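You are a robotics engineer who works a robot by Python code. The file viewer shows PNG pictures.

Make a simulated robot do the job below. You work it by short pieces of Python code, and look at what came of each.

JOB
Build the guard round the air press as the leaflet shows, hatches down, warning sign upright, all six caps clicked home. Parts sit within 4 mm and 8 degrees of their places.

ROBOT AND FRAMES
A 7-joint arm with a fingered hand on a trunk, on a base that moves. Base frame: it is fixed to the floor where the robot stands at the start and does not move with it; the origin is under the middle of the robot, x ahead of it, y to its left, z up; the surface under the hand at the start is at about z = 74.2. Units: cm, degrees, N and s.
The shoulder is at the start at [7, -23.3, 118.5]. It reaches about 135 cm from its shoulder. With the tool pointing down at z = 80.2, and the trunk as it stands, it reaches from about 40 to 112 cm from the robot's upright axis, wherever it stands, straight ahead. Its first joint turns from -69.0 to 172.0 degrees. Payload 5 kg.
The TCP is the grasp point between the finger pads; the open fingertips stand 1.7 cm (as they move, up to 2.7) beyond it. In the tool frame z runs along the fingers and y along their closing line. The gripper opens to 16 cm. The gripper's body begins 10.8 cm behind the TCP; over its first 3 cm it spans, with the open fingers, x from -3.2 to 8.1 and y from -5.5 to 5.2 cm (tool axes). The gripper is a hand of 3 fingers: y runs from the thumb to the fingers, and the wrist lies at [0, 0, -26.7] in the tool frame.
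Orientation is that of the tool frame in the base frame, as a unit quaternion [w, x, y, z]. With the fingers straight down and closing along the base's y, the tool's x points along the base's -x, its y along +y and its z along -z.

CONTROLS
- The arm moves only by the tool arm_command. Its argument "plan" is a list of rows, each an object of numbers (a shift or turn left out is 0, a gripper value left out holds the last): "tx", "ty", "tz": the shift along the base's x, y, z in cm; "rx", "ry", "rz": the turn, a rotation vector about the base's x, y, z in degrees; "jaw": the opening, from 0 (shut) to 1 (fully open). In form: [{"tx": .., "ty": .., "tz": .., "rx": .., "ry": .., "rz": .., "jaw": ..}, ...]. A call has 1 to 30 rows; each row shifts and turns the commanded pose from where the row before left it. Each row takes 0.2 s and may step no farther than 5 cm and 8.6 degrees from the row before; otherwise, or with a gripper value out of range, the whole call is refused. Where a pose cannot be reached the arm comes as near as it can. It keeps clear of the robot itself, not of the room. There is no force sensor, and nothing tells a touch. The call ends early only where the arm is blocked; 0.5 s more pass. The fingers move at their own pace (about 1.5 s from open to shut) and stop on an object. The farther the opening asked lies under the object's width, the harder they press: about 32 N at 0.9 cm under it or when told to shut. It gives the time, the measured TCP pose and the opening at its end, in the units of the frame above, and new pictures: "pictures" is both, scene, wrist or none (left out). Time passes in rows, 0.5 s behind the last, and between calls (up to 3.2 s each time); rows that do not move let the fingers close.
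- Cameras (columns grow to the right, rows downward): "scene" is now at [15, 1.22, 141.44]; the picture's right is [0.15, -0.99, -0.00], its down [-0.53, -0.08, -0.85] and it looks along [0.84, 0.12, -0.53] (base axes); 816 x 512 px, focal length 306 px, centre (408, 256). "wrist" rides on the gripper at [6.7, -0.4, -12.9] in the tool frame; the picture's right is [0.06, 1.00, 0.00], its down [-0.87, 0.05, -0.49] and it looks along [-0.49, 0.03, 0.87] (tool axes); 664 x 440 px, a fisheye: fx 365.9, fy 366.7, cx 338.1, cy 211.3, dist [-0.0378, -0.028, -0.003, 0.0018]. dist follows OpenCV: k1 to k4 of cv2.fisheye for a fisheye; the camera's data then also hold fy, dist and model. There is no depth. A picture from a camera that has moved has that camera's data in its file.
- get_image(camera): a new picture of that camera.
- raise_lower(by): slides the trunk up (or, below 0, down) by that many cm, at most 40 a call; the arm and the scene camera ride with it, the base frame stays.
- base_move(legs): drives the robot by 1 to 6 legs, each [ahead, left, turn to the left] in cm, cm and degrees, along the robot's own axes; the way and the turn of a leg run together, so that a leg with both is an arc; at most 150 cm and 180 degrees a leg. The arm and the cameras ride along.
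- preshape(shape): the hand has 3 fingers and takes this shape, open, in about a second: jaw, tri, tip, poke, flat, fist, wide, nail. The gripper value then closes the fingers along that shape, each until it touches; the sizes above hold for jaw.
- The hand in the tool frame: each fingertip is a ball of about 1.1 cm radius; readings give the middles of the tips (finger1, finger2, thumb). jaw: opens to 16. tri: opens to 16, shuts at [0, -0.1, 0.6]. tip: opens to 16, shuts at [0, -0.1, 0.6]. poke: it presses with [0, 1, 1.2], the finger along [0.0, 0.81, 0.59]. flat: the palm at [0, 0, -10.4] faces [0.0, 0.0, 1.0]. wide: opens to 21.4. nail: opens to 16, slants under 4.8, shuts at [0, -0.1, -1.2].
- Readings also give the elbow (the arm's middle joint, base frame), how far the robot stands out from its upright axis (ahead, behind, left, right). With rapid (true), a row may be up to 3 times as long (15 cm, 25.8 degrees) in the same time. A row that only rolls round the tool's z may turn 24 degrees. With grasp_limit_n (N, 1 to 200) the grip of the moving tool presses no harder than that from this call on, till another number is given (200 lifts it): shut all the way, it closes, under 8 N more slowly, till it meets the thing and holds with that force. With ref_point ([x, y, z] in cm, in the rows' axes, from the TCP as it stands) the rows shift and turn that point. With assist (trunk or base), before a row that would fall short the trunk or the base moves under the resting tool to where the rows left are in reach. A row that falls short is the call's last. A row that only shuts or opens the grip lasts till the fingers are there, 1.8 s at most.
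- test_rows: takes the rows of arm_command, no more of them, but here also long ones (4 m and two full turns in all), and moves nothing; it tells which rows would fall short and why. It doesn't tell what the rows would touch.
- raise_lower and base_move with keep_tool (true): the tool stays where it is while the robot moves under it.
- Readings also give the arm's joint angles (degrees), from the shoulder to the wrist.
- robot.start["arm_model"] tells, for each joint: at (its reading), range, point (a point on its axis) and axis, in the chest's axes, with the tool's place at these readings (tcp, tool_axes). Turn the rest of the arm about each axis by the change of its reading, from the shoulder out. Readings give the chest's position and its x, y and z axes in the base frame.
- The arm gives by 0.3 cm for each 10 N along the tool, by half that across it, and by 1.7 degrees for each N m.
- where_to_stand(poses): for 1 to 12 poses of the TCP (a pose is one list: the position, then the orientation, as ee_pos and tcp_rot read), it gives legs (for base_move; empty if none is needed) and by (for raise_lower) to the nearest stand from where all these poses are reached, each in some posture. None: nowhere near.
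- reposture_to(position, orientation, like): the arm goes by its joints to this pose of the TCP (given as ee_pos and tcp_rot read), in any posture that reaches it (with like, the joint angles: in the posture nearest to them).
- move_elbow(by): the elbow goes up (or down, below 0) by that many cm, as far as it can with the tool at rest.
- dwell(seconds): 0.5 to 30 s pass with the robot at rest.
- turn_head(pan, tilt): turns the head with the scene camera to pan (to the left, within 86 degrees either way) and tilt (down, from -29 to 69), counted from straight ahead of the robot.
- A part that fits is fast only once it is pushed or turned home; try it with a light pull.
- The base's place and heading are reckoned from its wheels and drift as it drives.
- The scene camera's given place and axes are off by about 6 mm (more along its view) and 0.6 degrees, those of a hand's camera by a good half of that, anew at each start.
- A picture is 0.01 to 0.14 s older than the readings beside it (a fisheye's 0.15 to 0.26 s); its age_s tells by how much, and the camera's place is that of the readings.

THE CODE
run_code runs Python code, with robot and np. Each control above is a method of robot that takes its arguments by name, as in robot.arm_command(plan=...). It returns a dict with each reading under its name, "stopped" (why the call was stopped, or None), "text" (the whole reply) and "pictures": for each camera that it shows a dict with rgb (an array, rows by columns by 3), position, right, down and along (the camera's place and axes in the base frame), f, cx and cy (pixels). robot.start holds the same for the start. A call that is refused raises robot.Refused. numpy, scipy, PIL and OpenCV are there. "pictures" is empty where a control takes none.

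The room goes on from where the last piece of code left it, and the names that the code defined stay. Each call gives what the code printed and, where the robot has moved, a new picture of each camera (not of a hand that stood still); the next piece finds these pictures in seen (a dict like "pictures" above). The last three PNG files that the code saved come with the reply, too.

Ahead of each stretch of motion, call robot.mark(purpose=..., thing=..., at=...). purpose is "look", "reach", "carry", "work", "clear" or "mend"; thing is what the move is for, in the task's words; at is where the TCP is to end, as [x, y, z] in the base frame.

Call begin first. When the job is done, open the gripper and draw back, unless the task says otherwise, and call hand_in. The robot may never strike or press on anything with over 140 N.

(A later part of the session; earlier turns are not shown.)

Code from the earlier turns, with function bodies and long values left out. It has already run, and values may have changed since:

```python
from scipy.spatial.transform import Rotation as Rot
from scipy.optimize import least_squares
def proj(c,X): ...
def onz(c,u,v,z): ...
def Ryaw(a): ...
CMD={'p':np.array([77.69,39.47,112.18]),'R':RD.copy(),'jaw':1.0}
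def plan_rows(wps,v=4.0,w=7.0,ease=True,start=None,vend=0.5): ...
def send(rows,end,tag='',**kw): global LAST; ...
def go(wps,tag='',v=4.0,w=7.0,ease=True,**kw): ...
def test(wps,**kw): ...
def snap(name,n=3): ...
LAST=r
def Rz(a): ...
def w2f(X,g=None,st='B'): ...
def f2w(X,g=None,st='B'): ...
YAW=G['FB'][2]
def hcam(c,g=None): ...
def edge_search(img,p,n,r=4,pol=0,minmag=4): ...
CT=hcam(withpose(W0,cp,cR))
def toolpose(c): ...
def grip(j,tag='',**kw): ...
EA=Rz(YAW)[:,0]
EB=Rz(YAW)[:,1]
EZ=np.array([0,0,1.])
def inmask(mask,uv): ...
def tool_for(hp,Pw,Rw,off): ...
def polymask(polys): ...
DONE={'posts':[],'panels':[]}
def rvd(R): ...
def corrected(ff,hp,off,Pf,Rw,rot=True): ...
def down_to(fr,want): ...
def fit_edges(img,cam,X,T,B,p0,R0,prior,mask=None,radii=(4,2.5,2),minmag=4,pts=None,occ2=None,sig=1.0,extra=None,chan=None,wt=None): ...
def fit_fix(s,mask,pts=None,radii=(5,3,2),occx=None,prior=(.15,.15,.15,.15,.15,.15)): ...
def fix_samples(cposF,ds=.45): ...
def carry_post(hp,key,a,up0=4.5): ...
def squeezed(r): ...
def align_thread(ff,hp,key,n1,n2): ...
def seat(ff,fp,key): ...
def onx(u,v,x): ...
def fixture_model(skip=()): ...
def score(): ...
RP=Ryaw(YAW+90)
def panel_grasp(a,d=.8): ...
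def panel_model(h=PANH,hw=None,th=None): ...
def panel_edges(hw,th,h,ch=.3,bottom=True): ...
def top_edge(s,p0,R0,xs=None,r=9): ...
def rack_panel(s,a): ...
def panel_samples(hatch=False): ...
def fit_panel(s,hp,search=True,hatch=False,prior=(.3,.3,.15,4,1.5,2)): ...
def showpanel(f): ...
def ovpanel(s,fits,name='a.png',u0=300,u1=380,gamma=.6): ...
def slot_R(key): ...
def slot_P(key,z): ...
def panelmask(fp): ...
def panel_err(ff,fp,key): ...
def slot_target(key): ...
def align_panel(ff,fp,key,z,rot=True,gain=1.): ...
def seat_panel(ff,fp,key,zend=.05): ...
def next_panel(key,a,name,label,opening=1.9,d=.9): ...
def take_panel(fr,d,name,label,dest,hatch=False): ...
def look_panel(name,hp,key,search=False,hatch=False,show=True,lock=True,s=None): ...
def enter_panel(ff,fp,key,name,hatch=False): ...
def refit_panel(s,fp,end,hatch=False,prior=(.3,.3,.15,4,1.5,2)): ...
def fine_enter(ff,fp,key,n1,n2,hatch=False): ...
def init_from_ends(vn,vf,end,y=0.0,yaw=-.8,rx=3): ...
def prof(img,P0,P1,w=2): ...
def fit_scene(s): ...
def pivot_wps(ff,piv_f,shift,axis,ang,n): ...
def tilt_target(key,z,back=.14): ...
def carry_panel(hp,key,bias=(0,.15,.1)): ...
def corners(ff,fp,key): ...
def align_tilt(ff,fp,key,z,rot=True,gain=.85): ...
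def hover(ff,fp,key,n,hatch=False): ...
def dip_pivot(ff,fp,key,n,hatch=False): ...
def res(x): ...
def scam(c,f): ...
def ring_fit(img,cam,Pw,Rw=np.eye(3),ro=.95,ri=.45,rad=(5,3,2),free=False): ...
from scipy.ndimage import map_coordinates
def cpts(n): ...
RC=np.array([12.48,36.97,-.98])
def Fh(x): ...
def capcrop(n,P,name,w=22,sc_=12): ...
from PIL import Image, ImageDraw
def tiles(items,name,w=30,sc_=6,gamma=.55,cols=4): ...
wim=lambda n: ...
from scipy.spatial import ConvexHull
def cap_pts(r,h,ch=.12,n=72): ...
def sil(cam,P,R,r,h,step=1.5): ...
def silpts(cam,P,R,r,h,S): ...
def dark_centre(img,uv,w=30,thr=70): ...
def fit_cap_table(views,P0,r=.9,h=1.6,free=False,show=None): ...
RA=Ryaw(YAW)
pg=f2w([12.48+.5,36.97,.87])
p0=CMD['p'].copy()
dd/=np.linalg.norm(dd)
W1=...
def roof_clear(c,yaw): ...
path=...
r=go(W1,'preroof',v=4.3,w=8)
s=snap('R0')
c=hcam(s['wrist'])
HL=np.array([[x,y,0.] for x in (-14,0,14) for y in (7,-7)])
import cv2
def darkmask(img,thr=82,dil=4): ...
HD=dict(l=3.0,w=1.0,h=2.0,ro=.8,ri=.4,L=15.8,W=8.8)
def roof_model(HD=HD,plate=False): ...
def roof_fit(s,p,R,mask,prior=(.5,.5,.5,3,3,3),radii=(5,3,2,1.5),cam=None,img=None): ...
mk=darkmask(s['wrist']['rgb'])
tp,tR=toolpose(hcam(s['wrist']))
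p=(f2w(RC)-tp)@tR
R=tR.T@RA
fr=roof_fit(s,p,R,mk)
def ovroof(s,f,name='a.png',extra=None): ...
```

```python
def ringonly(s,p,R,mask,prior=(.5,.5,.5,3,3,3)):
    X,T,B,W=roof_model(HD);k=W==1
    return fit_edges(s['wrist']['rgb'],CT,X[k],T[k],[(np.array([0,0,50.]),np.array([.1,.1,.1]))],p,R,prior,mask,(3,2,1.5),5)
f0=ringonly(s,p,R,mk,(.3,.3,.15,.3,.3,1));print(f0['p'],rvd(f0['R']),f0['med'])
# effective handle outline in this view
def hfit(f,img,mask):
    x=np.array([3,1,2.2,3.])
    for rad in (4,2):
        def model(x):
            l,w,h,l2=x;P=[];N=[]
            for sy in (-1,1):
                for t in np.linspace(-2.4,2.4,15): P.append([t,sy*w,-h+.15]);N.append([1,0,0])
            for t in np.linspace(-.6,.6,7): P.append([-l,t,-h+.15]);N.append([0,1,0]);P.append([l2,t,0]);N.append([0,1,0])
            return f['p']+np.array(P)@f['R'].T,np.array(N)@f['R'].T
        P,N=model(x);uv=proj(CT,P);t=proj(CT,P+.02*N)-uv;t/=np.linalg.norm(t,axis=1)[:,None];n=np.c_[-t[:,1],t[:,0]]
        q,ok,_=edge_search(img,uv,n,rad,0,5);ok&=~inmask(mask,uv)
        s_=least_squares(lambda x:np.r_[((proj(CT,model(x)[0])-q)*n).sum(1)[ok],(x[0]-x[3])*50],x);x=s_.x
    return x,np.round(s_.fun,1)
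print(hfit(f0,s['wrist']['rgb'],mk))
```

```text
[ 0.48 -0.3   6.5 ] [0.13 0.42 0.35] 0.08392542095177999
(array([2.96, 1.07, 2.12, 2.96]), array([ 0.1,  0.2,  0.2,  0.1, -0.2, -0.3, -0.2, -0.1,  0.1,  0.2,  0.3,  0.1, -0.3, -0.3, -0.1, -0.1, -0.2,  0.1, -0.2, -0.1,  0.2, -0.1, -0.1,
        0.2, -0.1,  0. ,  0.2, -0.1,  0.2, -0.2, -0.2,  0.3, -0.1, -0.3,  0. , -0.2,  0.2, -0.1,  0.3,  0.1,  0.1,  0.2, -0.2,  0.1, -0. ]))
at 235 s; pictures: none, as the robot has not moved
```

```python
HD.update(l=2.96,w=1.07,h=2.0)
go(down_to(f0,[.55,-.03,1.88]),'down',v=2)
r=send([dict(jaw=0)]*4,dict(jaw=0),'grip',grasp_limit_n=30);print(r['fingertips'])
s=snap('R1');MKR=darkmask(s['wrist']['rgb'],dil=3)
fr=roof_fit(s,np.array([.55,-.03,1.88]),f0['R'],MKR)
def ovroof(s,f,name='a.png',extra=None):
    im=s['wrist']['rgb'];uvs=proj(CT,f['p']+np.vstack([HL[[1,3]],[[2.5,0,-1]],HL[[0,2]],[[-2.5,0,-2]]])@f['R'].T);pts=f['uv'] if extra is None else np.vstack([f['uv'],extra])
    tiles([(im,u,v,'',pts) for u,v in uvs],name,w=32,sc_=7,gamma=.8,cols=3)
ovroof(s,fr)
```

```text
down t 236.2 cmd [84.12 67.66 75.9 ] meas-cmd [-0.27  0.1   0.48] rot [ 0.25 -0.33  0.15] open 3.6 stopped None trunk 28.5
grip t 237.5 cmd [84.12 67.66 75.9 ] meas-cmd [-0.24  0.07  0.5 ] rot [ 0.14 -0.34  0.15] open 1.83 stopped None trunk 28.5
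[[1.48, 2.31, 0.63], [-1.5, 2.29, 0.74], [-0.04, -1.91, 0.52]]
roof [0.5  0.14 1.98] [0.12 0.45 0.34] sd [0.02 0.04 0.07 0.17 0.25 0.14] 95 0.11
at 238 s; pictures: scene, wrist, a.png
```

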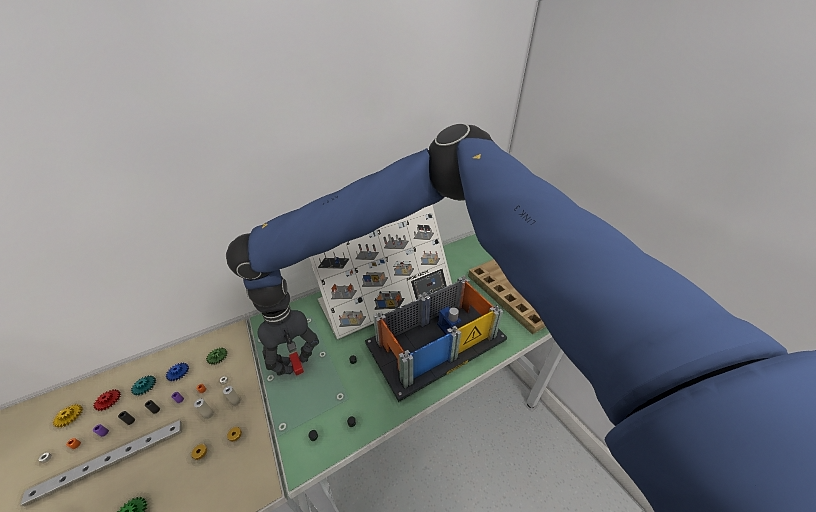

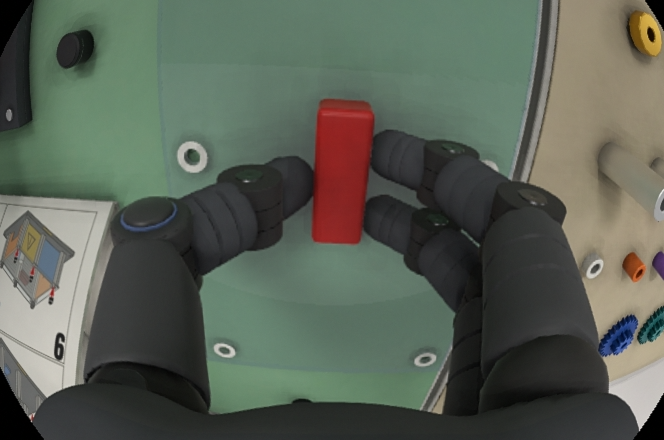

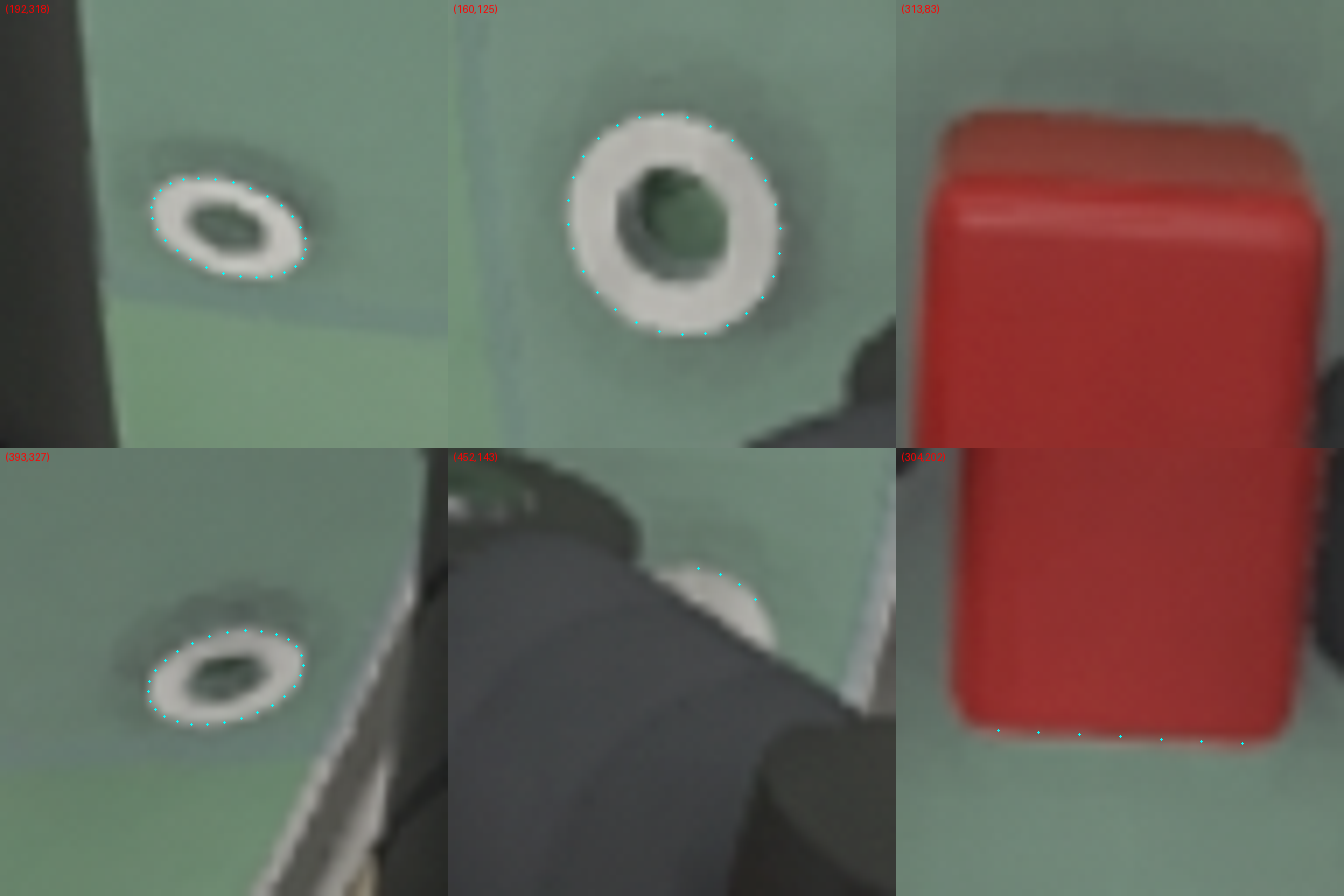

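```python
HR=dict(p=fr['p'].copy(),R=fr['R'].copy())
UND=np.array([0,0,.4])
def roof_tool(hp,c,yaw): return tool_for(hp,f2w(c),Ryaw(YAW+yaw),UND)
robot.mark(purpose='carry',thing='roof',at=list(roof_tool(HR,[0,0,11.2],90)[0]))
p0=CMD['p'].copy()
p2,R2=roof_tool(HR,[9,37,10.5],12)
go([(p0+3.5*EZ,None,None),(p2,R2,None)],'liftroof',v=2.5,w=5)
s=snap('R2')
im=s['wrist']['rgb'];Image.fromarray(np.uint8(np.clip(im*(1-.4*MKR[...,None])+[60,0,60]*MKR[...,None],0,255))).save('b.png')
fr=roof_fit(s,HR['p'],HR['R'],MKR,radii=(6,4,2,1.5));ovroof(s,fr);print(LAST['fingertips'])
```

```text
liftroof t 239.4 cmd [80.57 67.44 88.03] meas-cmd [0.   0.09 0.23] rot [ 0.41 -0.2   0.29] open 1.85 stopped None trunk 28.5
roof [0.49 0.08 1.88] [0.12 0.21 0.43] sd [0.02 0.04 0.07 0.17 0.26 0.15] 94 0.1
[[1.48, 2.09, 0.59], [-1.45, 2.16, 0.55], [0.0, -1.77, 0.39]]
at 239 s; pictures: scene, wrist, b.png, a.png
```

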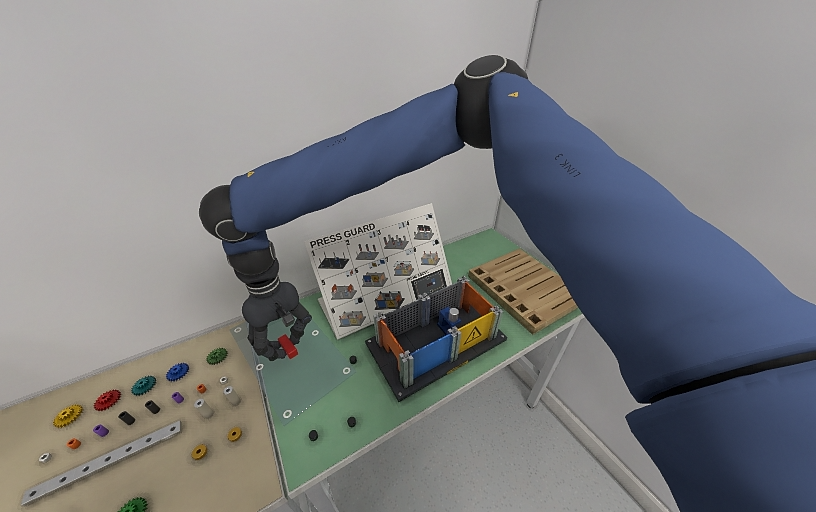

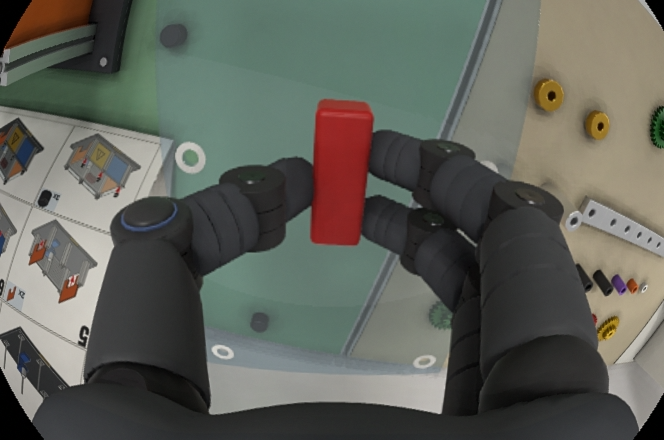

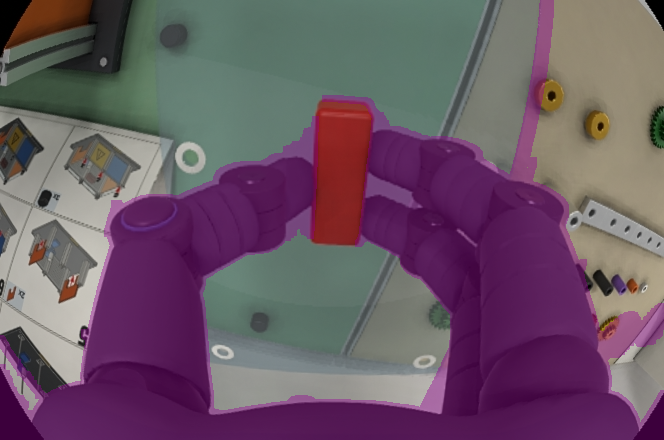

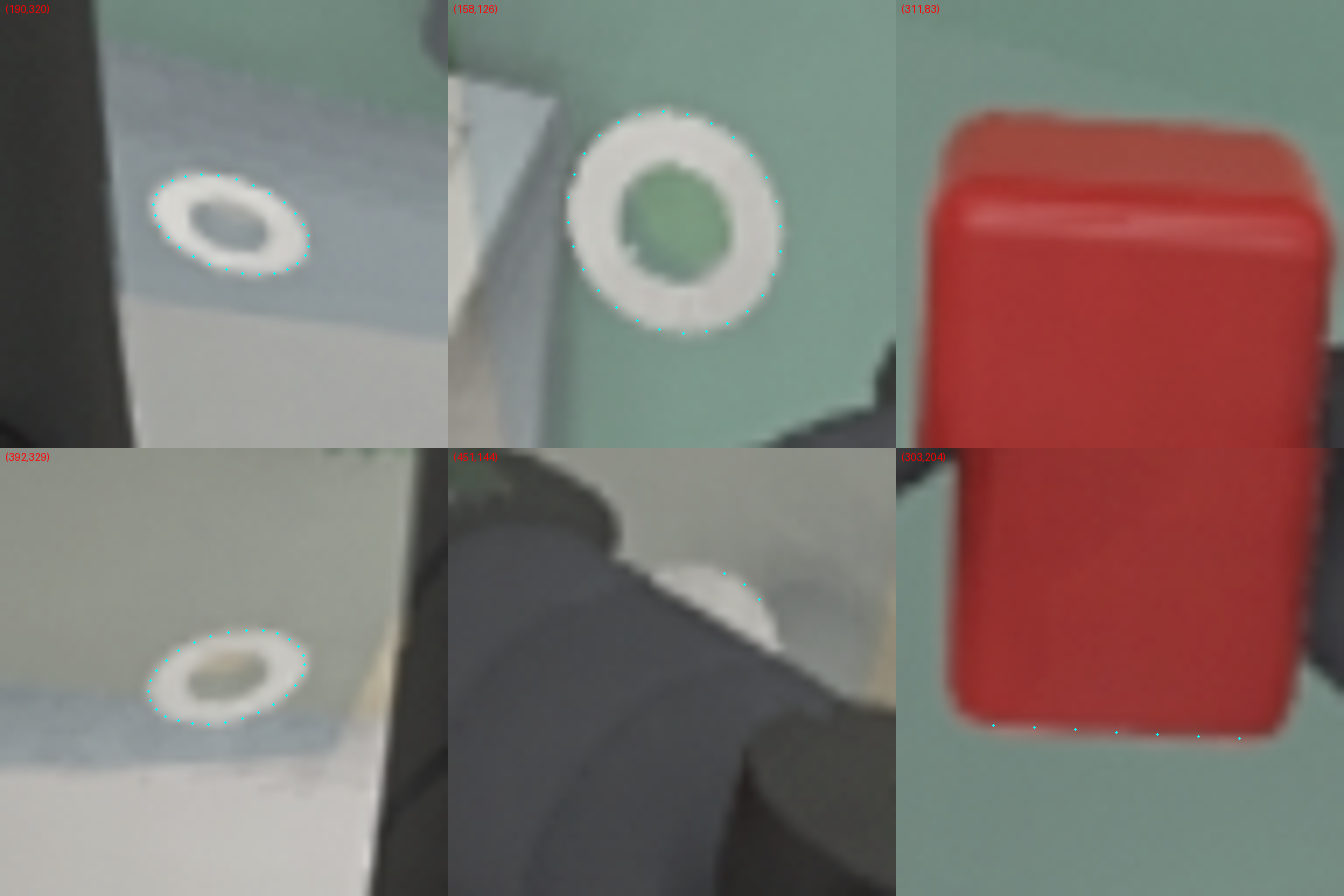

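```python
HR=dict(p=fr['p'].copy(),R=fr['R'].copy())
bias=np.array([-.25,-.1,.2])
W=[]
for c_,y_ in [((4.5,32,15.8),38),((1,18,16.2),72),((0,3,15.5),90),((0,0,13.9),90)]:
    p,R=roof_tool(HR,c_,y_);W.append((p-bias,R,None))
rows,end=plan_rows(W,v=3,w=6);r=send(rows+[dict(tx=0.)],end,'overroof');print(r['joint angles'])
s=snap('R3')
MKR=polymask([(0,440),(0,405),(40,385),(78,375),(82,300),(100,245),(107,205),(150,190),(185,190),(220,162),(262,160),(285,152),(312,158),(312,205),(288,225),(283,250),(235,258),(207,280),(212,405),(330,398),(440,400),(448,322),(398,268),(395,252),(362,232),(362,198),(385,190),(370,165),(370,135),(390,126),(425,138),(460,138),(478,150),(480,165),(510,178),(550,184),(570,215),(570,235),(600,300),(614,385),(664,420),(664,440)]) if 0 else MKR
fr=roof_fit(s,HR['p'],HR['R'],MKR,radii=(3,2,1.5));ovroof(s,fr)
```

```text
overroof t 244.0 cmd [76.39 30.13 91.13] meas-cmd [-0.14 -0.02  0.16] rot [0.68 0.16 0.24] open 1.85 stopped None trunk 28.5
[115.8, 29.1, -124.4, 115.3, -61.2, 11.8, -34.1]
roof [0.49 0.07 1.9 ] [0.23 0.04 0.46] sd [0.02 0.04 0.07 0.17 0.27 0.15] 94 0.08
at 244 s; pictures: scene, wrist, a.png
```

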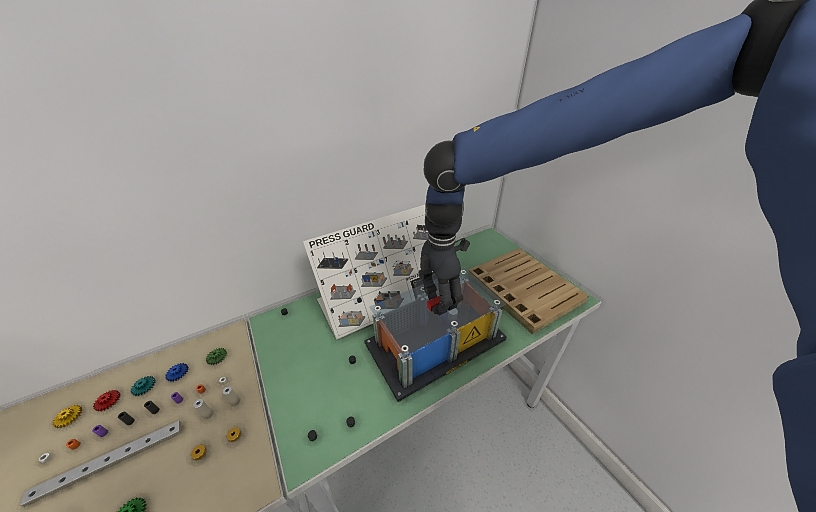

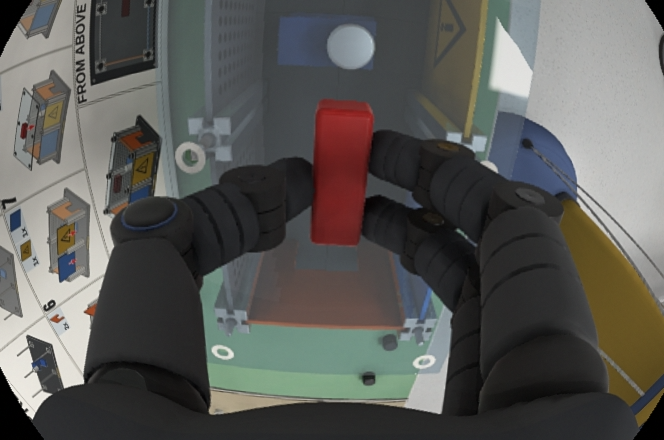

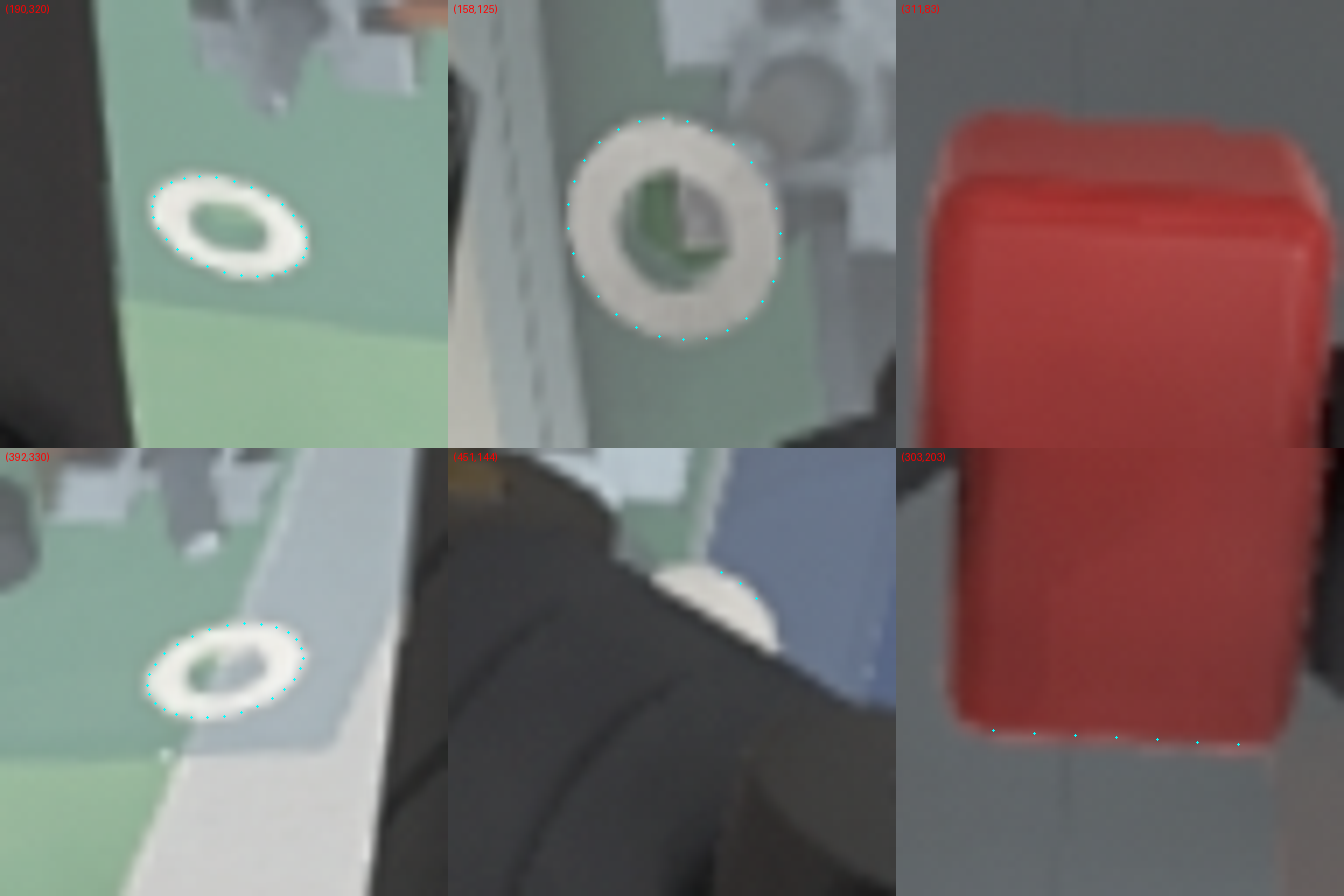

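```python
FINGR=polymask([[(0,440),(0,405),(40,385),(78,375),(82,300),(100,245),(107,205),(150,190),(185,190),(220,162),(262,160),(285,152),(312,158),(312,205),(288,225),(283,250),(235,258),(207,280),(212,405),(330,398),(440,400),(448,322),(398,268),(395,252),(362,232),(362,198),(385,190),(370,165),(370,135),(390,126),(425,138),(460,138),(478,150),(480,165),(510,178),(550,184),(570,215),(570,235),(600,300),(614,385),(664,420),(664,440)]])
def roofmask(fr):
    m=FINGR.copy();th=np.linspace(0,2*np.pi,20);U=np.c_[np.cos(th),np.sin(th),0*th]
    P=[proj(CT,fr['p']+(h+1.05*U)@fr['R'].T) for h in HL[:4]]
    hb=proj(CT,fr['p']+np.array([[x,y,z] for x in (-3.3,3.3) for y in (-1.4,1.4) for z in (0,-2.4)])@fr['R'].T);P.append(hb[ConvexHull(hb).vertices])
    return m|polymask(P)
RODP=np.array([[a,b,0.] for b in (14,0,-14) for a in (-7,7)])
def roof_err(ff,fr):
    Hw=np.array([w2f(ff['tp']+ff['tR']@(fr['p']+fr['R']@(h+UND))) for h in HL]);return Hw-RODP
def scene_rings(s,ff,fr):
    f=fit_scene(s);C=scam(s['scene'],f);out=[]
    for h,rp in zip(HL,RODP):
        Pw=ff['tp']+ff['tR']@(fr['p']+fr['R']@h);q,r,m,b=ring_fit2(s['scene']['rgb'],C,Pw);out.append(np.r_[q-proj(C,Pw)[0],(w2f(onz(C,*q,Pw[2]))-rp)[:2],m,b])
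    print('scene fit',f['x'],f['n'],round(f['med'],2));return np.array(out),C
def ring_fit2(img,cam,Pw,ro=.8,ri=.42,sr=2.5):
    th=np.linspace(0,2*np.pi,24,endpoint=False);U=np.c_[np.cos(th),np.sin(th),0*th];g=img.astype(float).mean(2)
    a=proj(cam,Pw+.6*U);b=proj(cam,Pw+1.15*U);c=proj(cam,Pw+.1*U);best=(-1e9,)
    S=lambda q:map_coordinates(g,[q[:,1],q[:,0]],order=1,mode='nearest')
    for du in np.arange(-sr,sr+.01,.1):
        for dv in np.arange(-sr,sr+.01,.1):
            d=np.array([du,dv]);v=S(a+d);sc_=v.mean()-.5*v.std()-.2*S(c+d).mean()
            if sc_>best[0]: best=(sc_,d,v.std(),v.mean())
    return proj(cam,Pw)[0]+best[1],None,best[2],best[3]
def look_roof(name,hp,s=None):
    s=s or snap(name,5);fr=roof_fit(s,hp['p'],hp['R'],MKR,radii=(4,2,1.5))
    ff=fit_fix(s,roofmask(fr));print('fix',ff['x'],'sd',ff['sd'],ff['n'],round(ff['med'],2),'tool-cmd',ff['tp']-CMD['p'])
    print(roof_err(ff,fr));return s,fr,ff
s,fr,ff=look_roof('R3',fr,s)
o,C=scene_rings(s,ff,fr);print(o)
def ovroof2(s,fr,ff,C=None):
    im=s['wrist']['rgb'];tips=proj(ff['cam'],np.array([f2w(r+[0,0,12.55]) for r in RODP[:4]]));pts=np.vstack([fr['uv'],ff['uv'],tips])
    it=[(im,u,v,'',pts) for u,v in tips[[1,3,0,2]]];tiles(it,'a.png',w=36,sc_=6,gamma=.9,cols=2)
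    if C is not None:
        Pw=np.array([ff['tp']+ff['tR']@(fr['p']+fr['R']@h) for h in HL]);uv=proj(C,Pw);tp_=proj(C,np.array([f2w(r+[0,0,12.55]) for r in RODP]))
        tiles([(s['scene']['rgb'],u,v,'',np.vstack([uv,tp_])) for u,v in uv],'b.png',w=12,sc_=14,gamma=.9,cols=3)
ovroof2(s,fr,ff,C)
```

```text
roof [0.49 0.07 1.9 ] [0.23 0.03 0.46] sd [0.02 0.04 0.07 0.17 0.27 0.15] 94 0.08
fix [ 0.05  0.22 -0.07  0.02 -0.08  0.21] sd [0.06 0.05 0.05 0.12 0.13 0.1 ] 109 0.43 tool-cmd [-0.22 -0.24  0.14]
[[ 0.01 -0.12 13.99]
 [ 0.01 -0.1  14.01]
 [ 0.02 -0.11 13.8 ]
 [ 0.02 -0.1  13.82]
 [ 0.04 -0.11 13.61]
 [ 0.04 -0.1  13.63]]
scene fit [ 0.16  0.14 -0.23 -0.42  0.61  0.43] 355 0.3
[[ -0.4    0.5   -0.06   0.02  11.1  213.83]
 [ -0.7    0.     0.1    0.05  15.91 201.58]
 [ -0.6    0.1    0.07   0.02  19.19 182.25]
 [ -1.     0.     0.16   0.13  36.21  92.6 ]
 [ -0.5   -0.2    0.16  -0.06  14.15 167.46]
 [ -0.7   -0.4    0.29  -0.04  18.9  161.55]]
at 244 s; pictures: a.png, b.png
```

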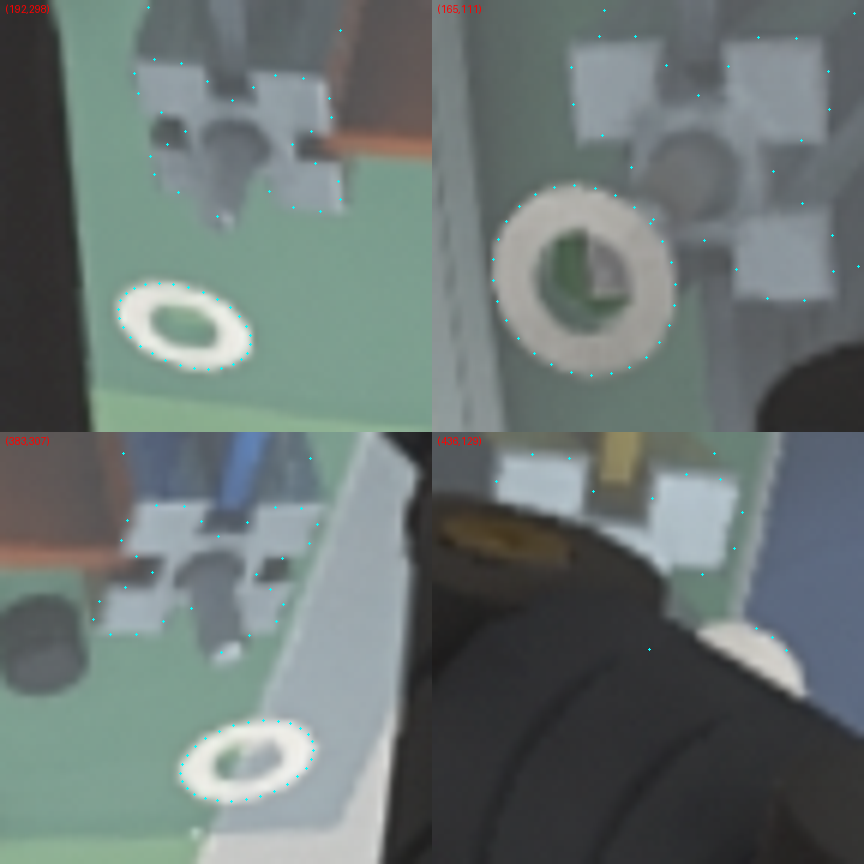

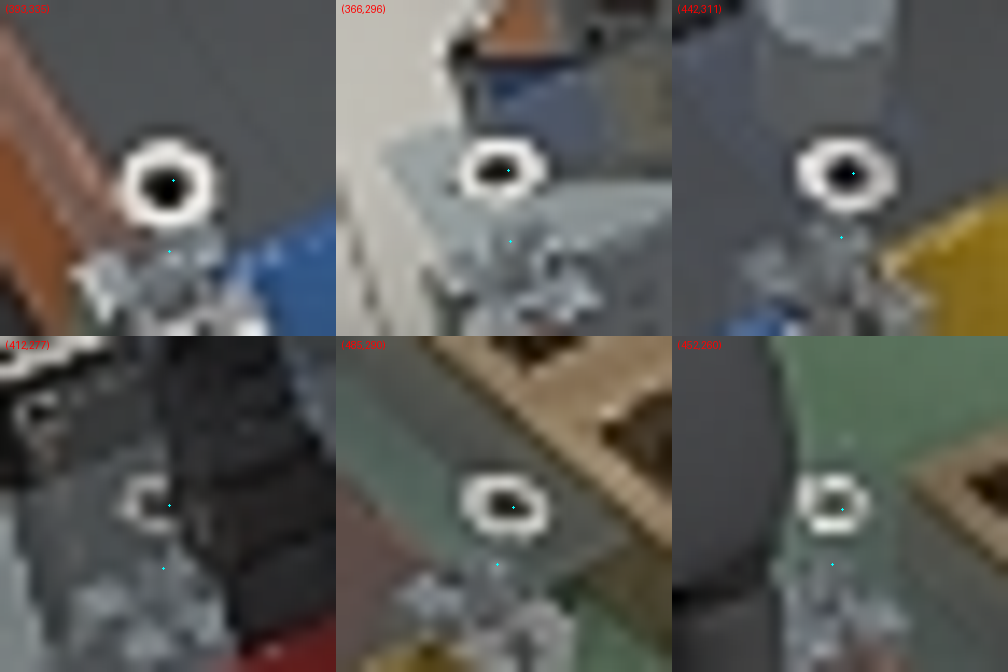

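```python
p,R=corrected(ff,fr,UND,np.array([-.02,-.04,12.9]),RP)
dR=Rot.from_matrix(R@CMD['R'].T).as_rotvec();print(p-CMD['p'],np.degrees(dR))
R=Rot.from_rotvec(.8*dR).as_matrix()@CMD['R']
go([(p+.4*EZ,R,None),(p,None,None)],'alignroof',v=.5,ease=False)
s,fr,ff=look_roof('R4',fr);o,C=scene_rings(s,ff,fr);print(o);ovroof2(s,fr,ff,C)
```

```text
[-0.05  0.09 -0.92] [-0.79 -0.01 -0.04]
alignroof t 244.8 cmd [76.34 30.22 90.21] meas-cmd [-0.12  0.02  0.08] rot [ 0.68 -0.04  0.19] open 1.85 stopped None trunk 28.5
roof [0.49 0.07 1.9 ] [0.26 0.05 0.46] sd [0.02 0.04 0.07 0.17 0.27 0.15] 94 0.08
fix [-0.02  0.07 -0.2  -0.03 -0.01 -0.01] sd [0.05 0.05 0.05 0.12 0.12 0.1 ] 106 0.35 tool-cmd [-0.25 -0.11  0.3 ]
[[-0.08  0.07 13.07]
 [-0.08  0.13 13.14]
 [-0.02  0.07 13.03]
 [-0.02  0.13 13.1 ]
 [ 0.04  0.07 12.99]
 [ 0.04  0.13 13.06]]
scene fit [ 0.13  0.13 -0.15 -0.49  0.53  0.42] 361 0.29
[[  0.     0.6   -0.22   0.15  10.47 210.57]
 [ -0.2    0.5   -0.21   0.25  15.03 198.03]
 [ -0.2    0.5   -0.12   0.21  17.34 141.18]
 [ -2.3    2.5   -0.52   1.19  16.79  89.07]
 [  0.     0.7   -0.15   0.25  11.91 154.57]
 [  0.     0.4   -0.11   0.24  18.45 160.85]]
at 245 s; pictures: scene, wrist, a.png, b.png
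```

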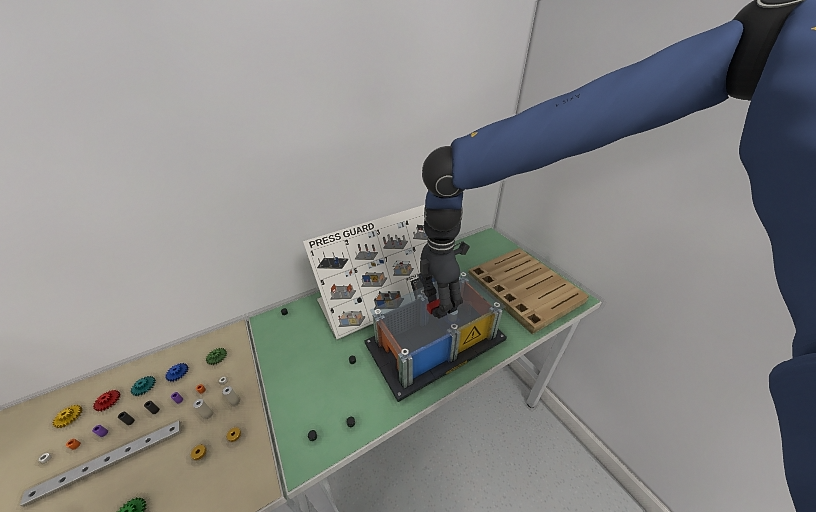

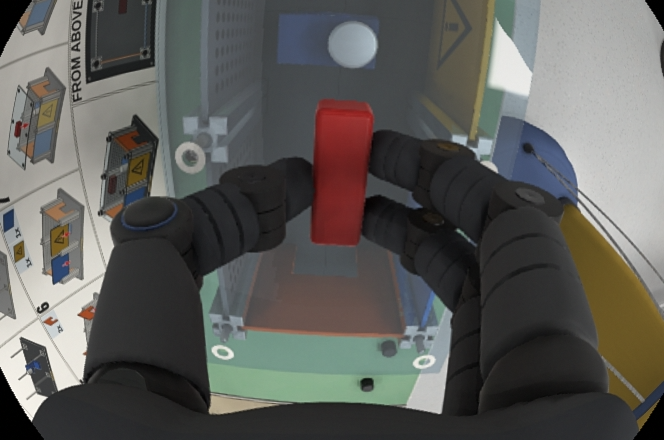

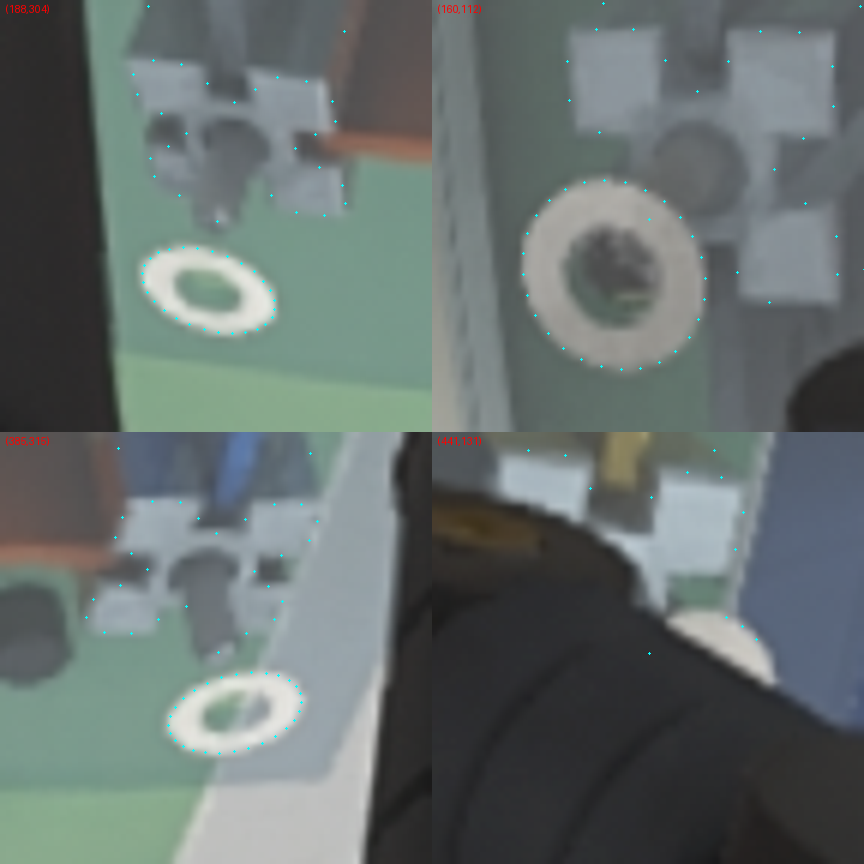

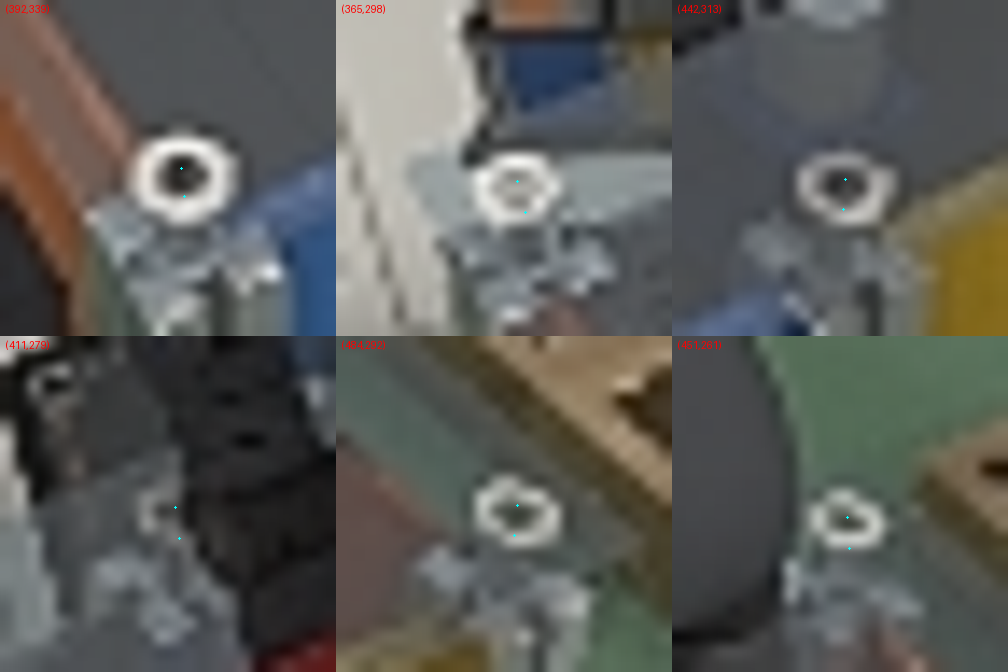

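```python
p=CMD['p']-.09*EB+.02*EA;R=Rz(-.2)@CMD['R']
go([(p-.15*EZ,R,None),(p-.95*EZ,None,None)],'engage',v=.3,ease=False)
s,fr,ff=look_roof('R5',fr);o,C=scene_rings(s,ff,fr);print(o);ovroof2(s,fr,ff,C)
```

```text
engage t 245.8 cmd [76.37 30.14 89.26] meas-cmd [0.01 0.1  0.33] rot [ 0.35  0.09 -0.1 ] open 1.85 stopped None trunk 28.5
roof [0.49 0.07 1.89] [0.24 0.06 0.46] sd [0.02 0.04 0.08 0.17 0.27 0.16] 94 0.07
fix [ 0.15 -0.02 -0.07 -0.05 -0.05  0.03] sd [0.06 0.05 0.05 0.13 0.13 0.1 ] 88 0.34 tool-cmd [-0.18 -0.11  0.31]
[[ 0.09  0.01 12.09]
 [ 0.09 -0.03 12.07]
 [ 0.05  0.01 12.14]
 [ 0.05 -0.03 12.12]
 [ 0.01  0.01 12.19]
 [ 0.01 -0.03 12.17]]
scene fit [ 0.14  0.13 -0.16 -0.56  0.49  0.38] 355 0.32
[[ -0.5    0.3    0.08   0.15   9.21 187.03]
 [ -0.3   -0.3    0.22  -0.01   7.46 178.49]
 [ -0.3    0.5   -0.03   0.17   9.61 163.95]
 [ -2.2    2.3   -0.39   0.97  14.35  99.92]
 [ -0.3    0.7   -0.13   0.25  24.7  126.05]
 [ -0.2    0.2   -0.03   0.08  21.22 179.07]]
at 246 s; pictures: scene, wrist, a.png, b.png
```

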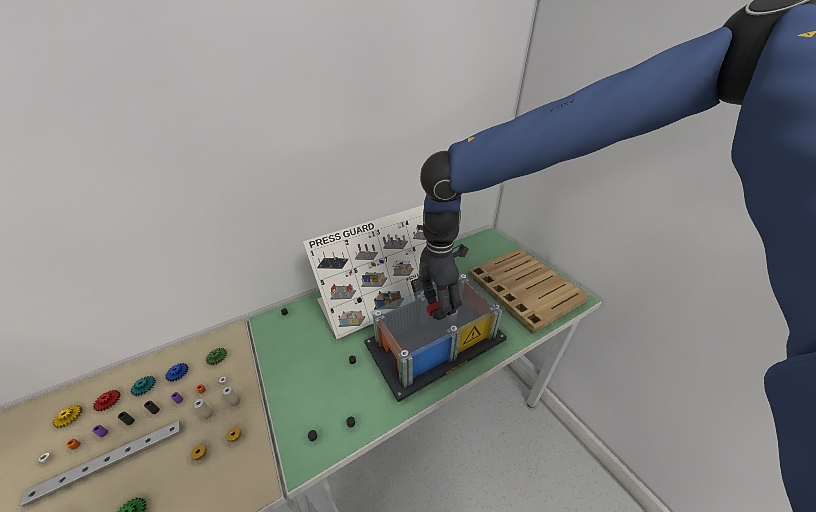

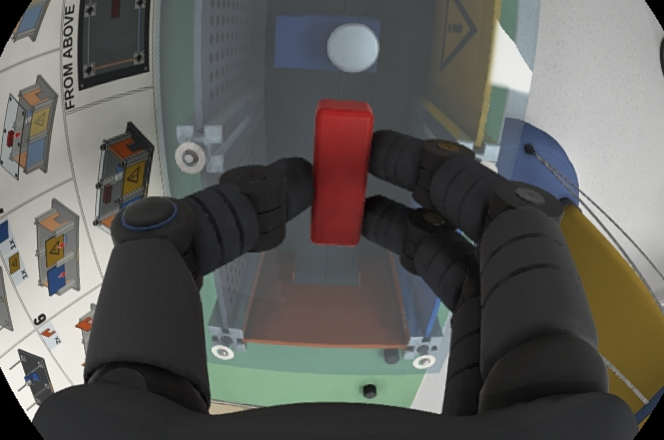

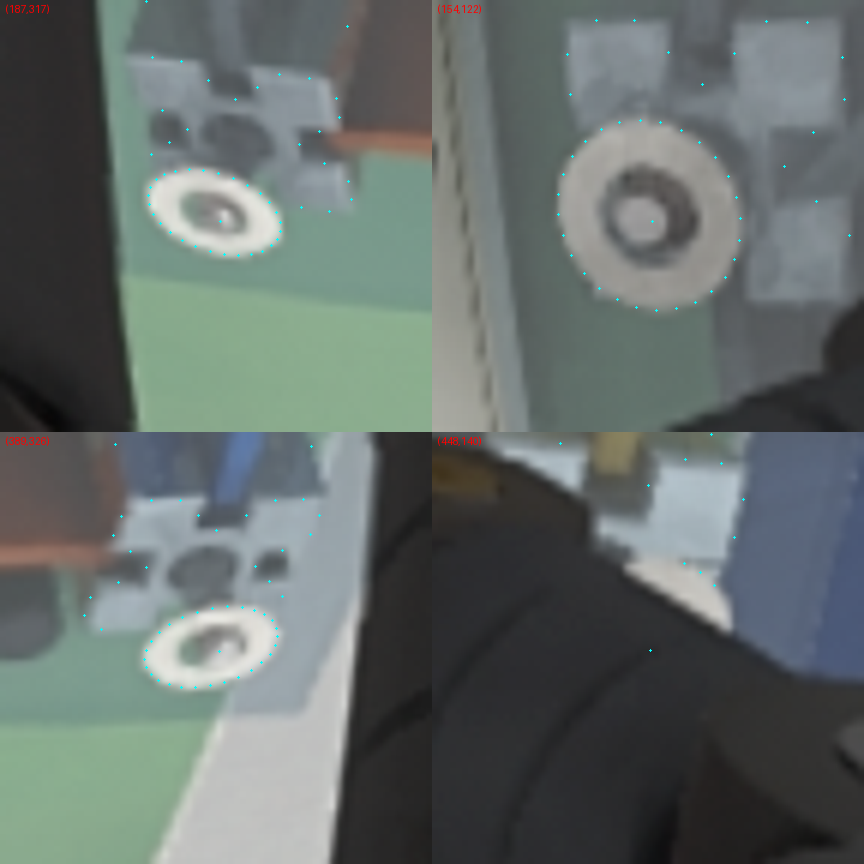

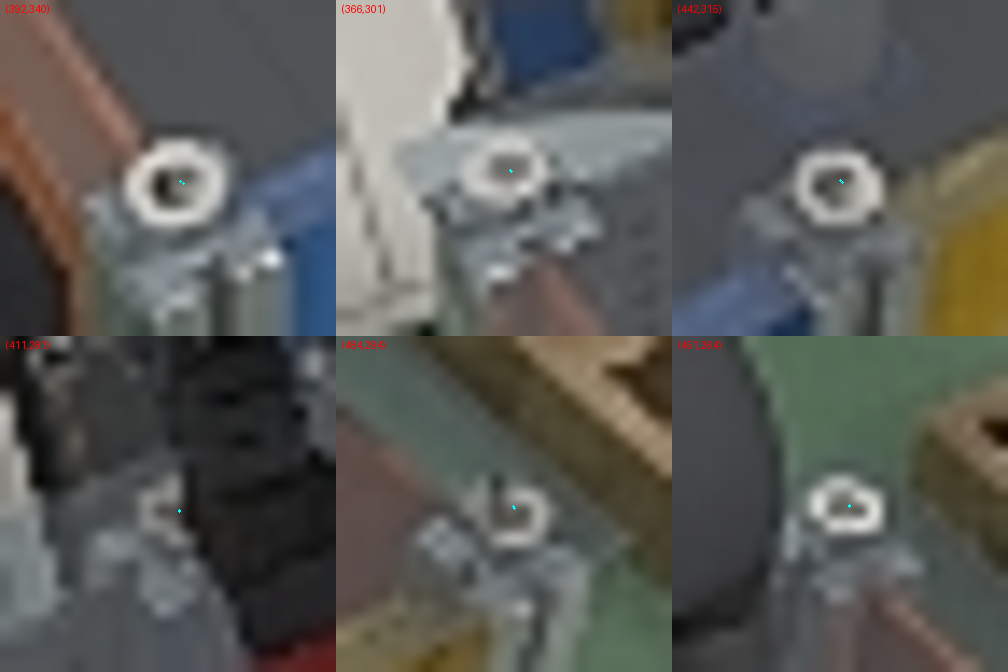

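```python
go([(CMD['p']-1.0*EZ-.02*EA,None,None)],'seatroof',v=.35,ease=False)
s,fr,ff=look_roof('R6',fr);o,C=scene_rings(s,ff,fr);print(o);ovroof2(s,fr,ff,C)
```

```text
seatroof t 246.8 cmd [76.35 30.13 88.26] meas-cmd [-0.06  0.13  0.65] rot [ 0.52 -0.06 -0.1 ] open 1.89 stopped None trunk 28.5
roof [0.49 0.07 1.88] [ 0.15 -0.14  0.39] sd [0.02 0.04 0.07 0.19 0.28 0.16] 91 0.14
fix [0.03 0.09 0.03 0.05 0.02 0.01] sd [0.06 0.05 0.05 0.13 0.13 0.1 ] 73 0.33 tool-cmd [-0.2  -0.07  0.54]
[[ 0.07  0.05 11.39]
 [ 0.07  0.01 11.39]
 [ 0.02  0.06 11.38]
 [ 0.02  0.01 11.37]
 [-0.02  0.06 11.36]
 [-0.02  0.01 11.35]]
scene fit [ 0.11  0.12 -0.1  -0.53  0.45  0.42] 343 0.34
[[ -0.5    0.5    0.01   0.22  25.04 164.36]
 [ -0.5    0.1    0.1    0.14  22.58 146.46]
 [ -0.7    0.3    0.04   0.26  17.61 138.63]
 [ -2.5    2.5   -0.44   1.13   4.04  76.28]
 [ -0.4    0.2   -0.02   0.2   15.29 107.3 ]
 [ -0.3    0.     0.03   0.09  18.62 133.9 ]]
at 247 s; pictures: scene, wrist, a.png, b.png
```

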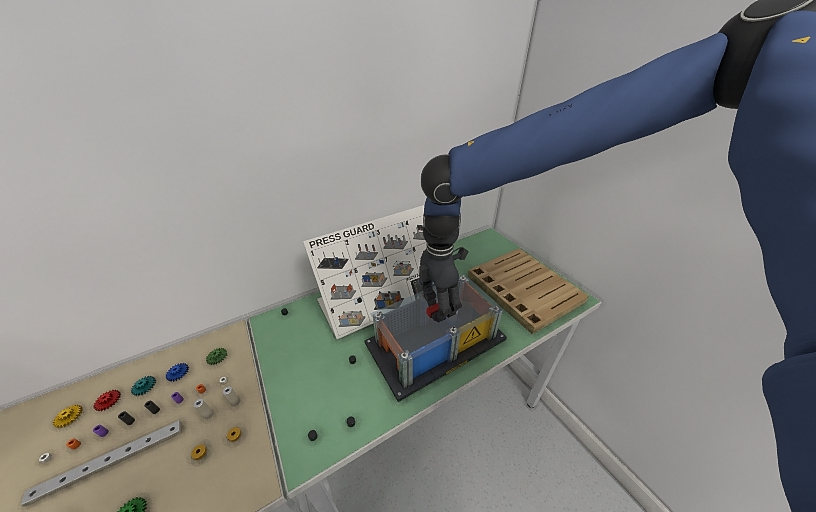

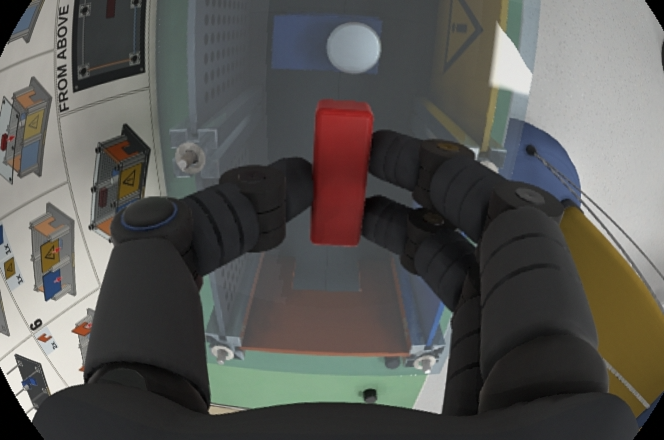

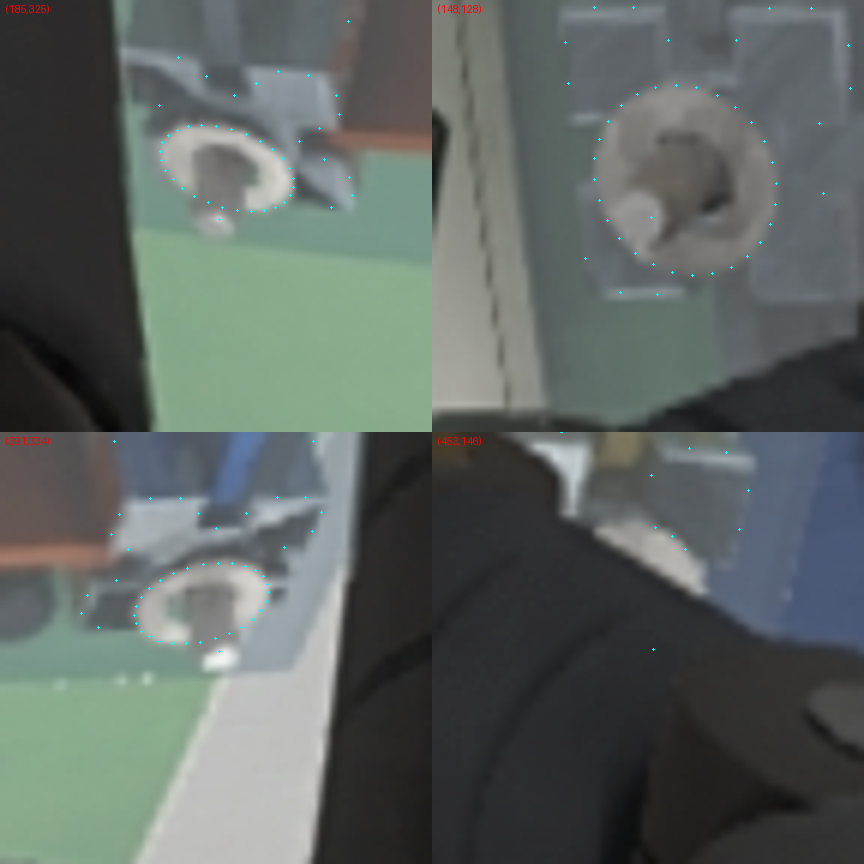

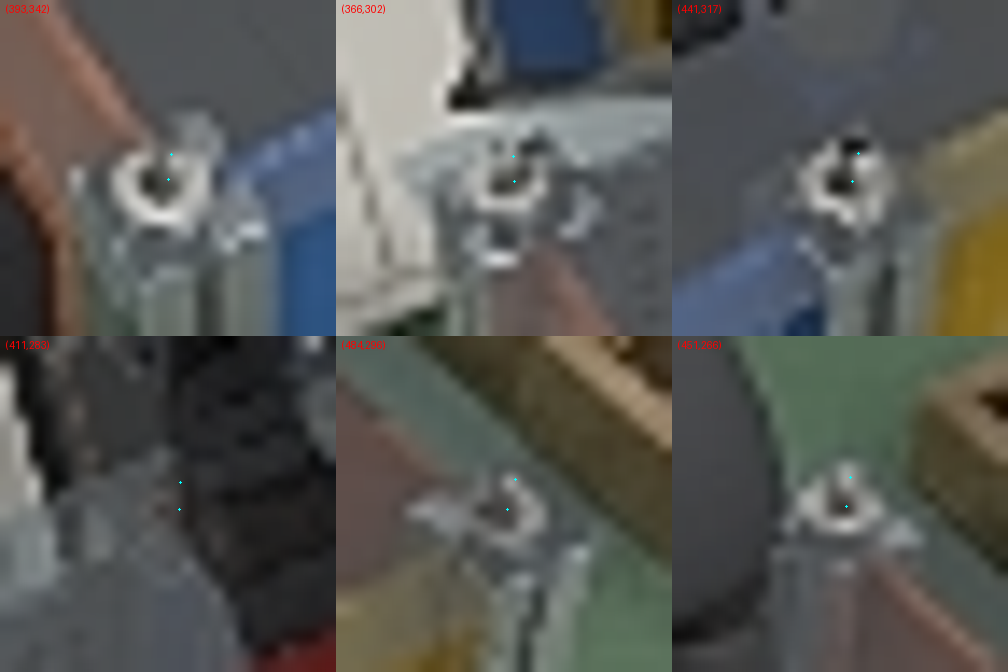

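```python
CR,CH=.925,1.42;it=[]
for n,u,v in [('B9',422,80),('B11',433,92),('B14',438,88),('B10',443,100),('B18',440,135)]:
    it.append((wim(n),u,v,n))
P5=f2w([15.3,-21,-1.38])
for n in ['B9','B11','B14','B10','B38','B64','B65','B66','B76','B77','B78','B63','B68','B69','B48','B47']:
    c=cpts(n);u,v=proj(c,P5+.7*EZ)[0]
    if 0<u<664 and 0<v<410: it.append((wim(n),u,v,n,proj(c,P5+cap_pts(CR,CH,n=16))))
tiles(it[5:17],'a.png',w=30,sc_=5)
```

```text
at 247 s; pictures: a.png
```

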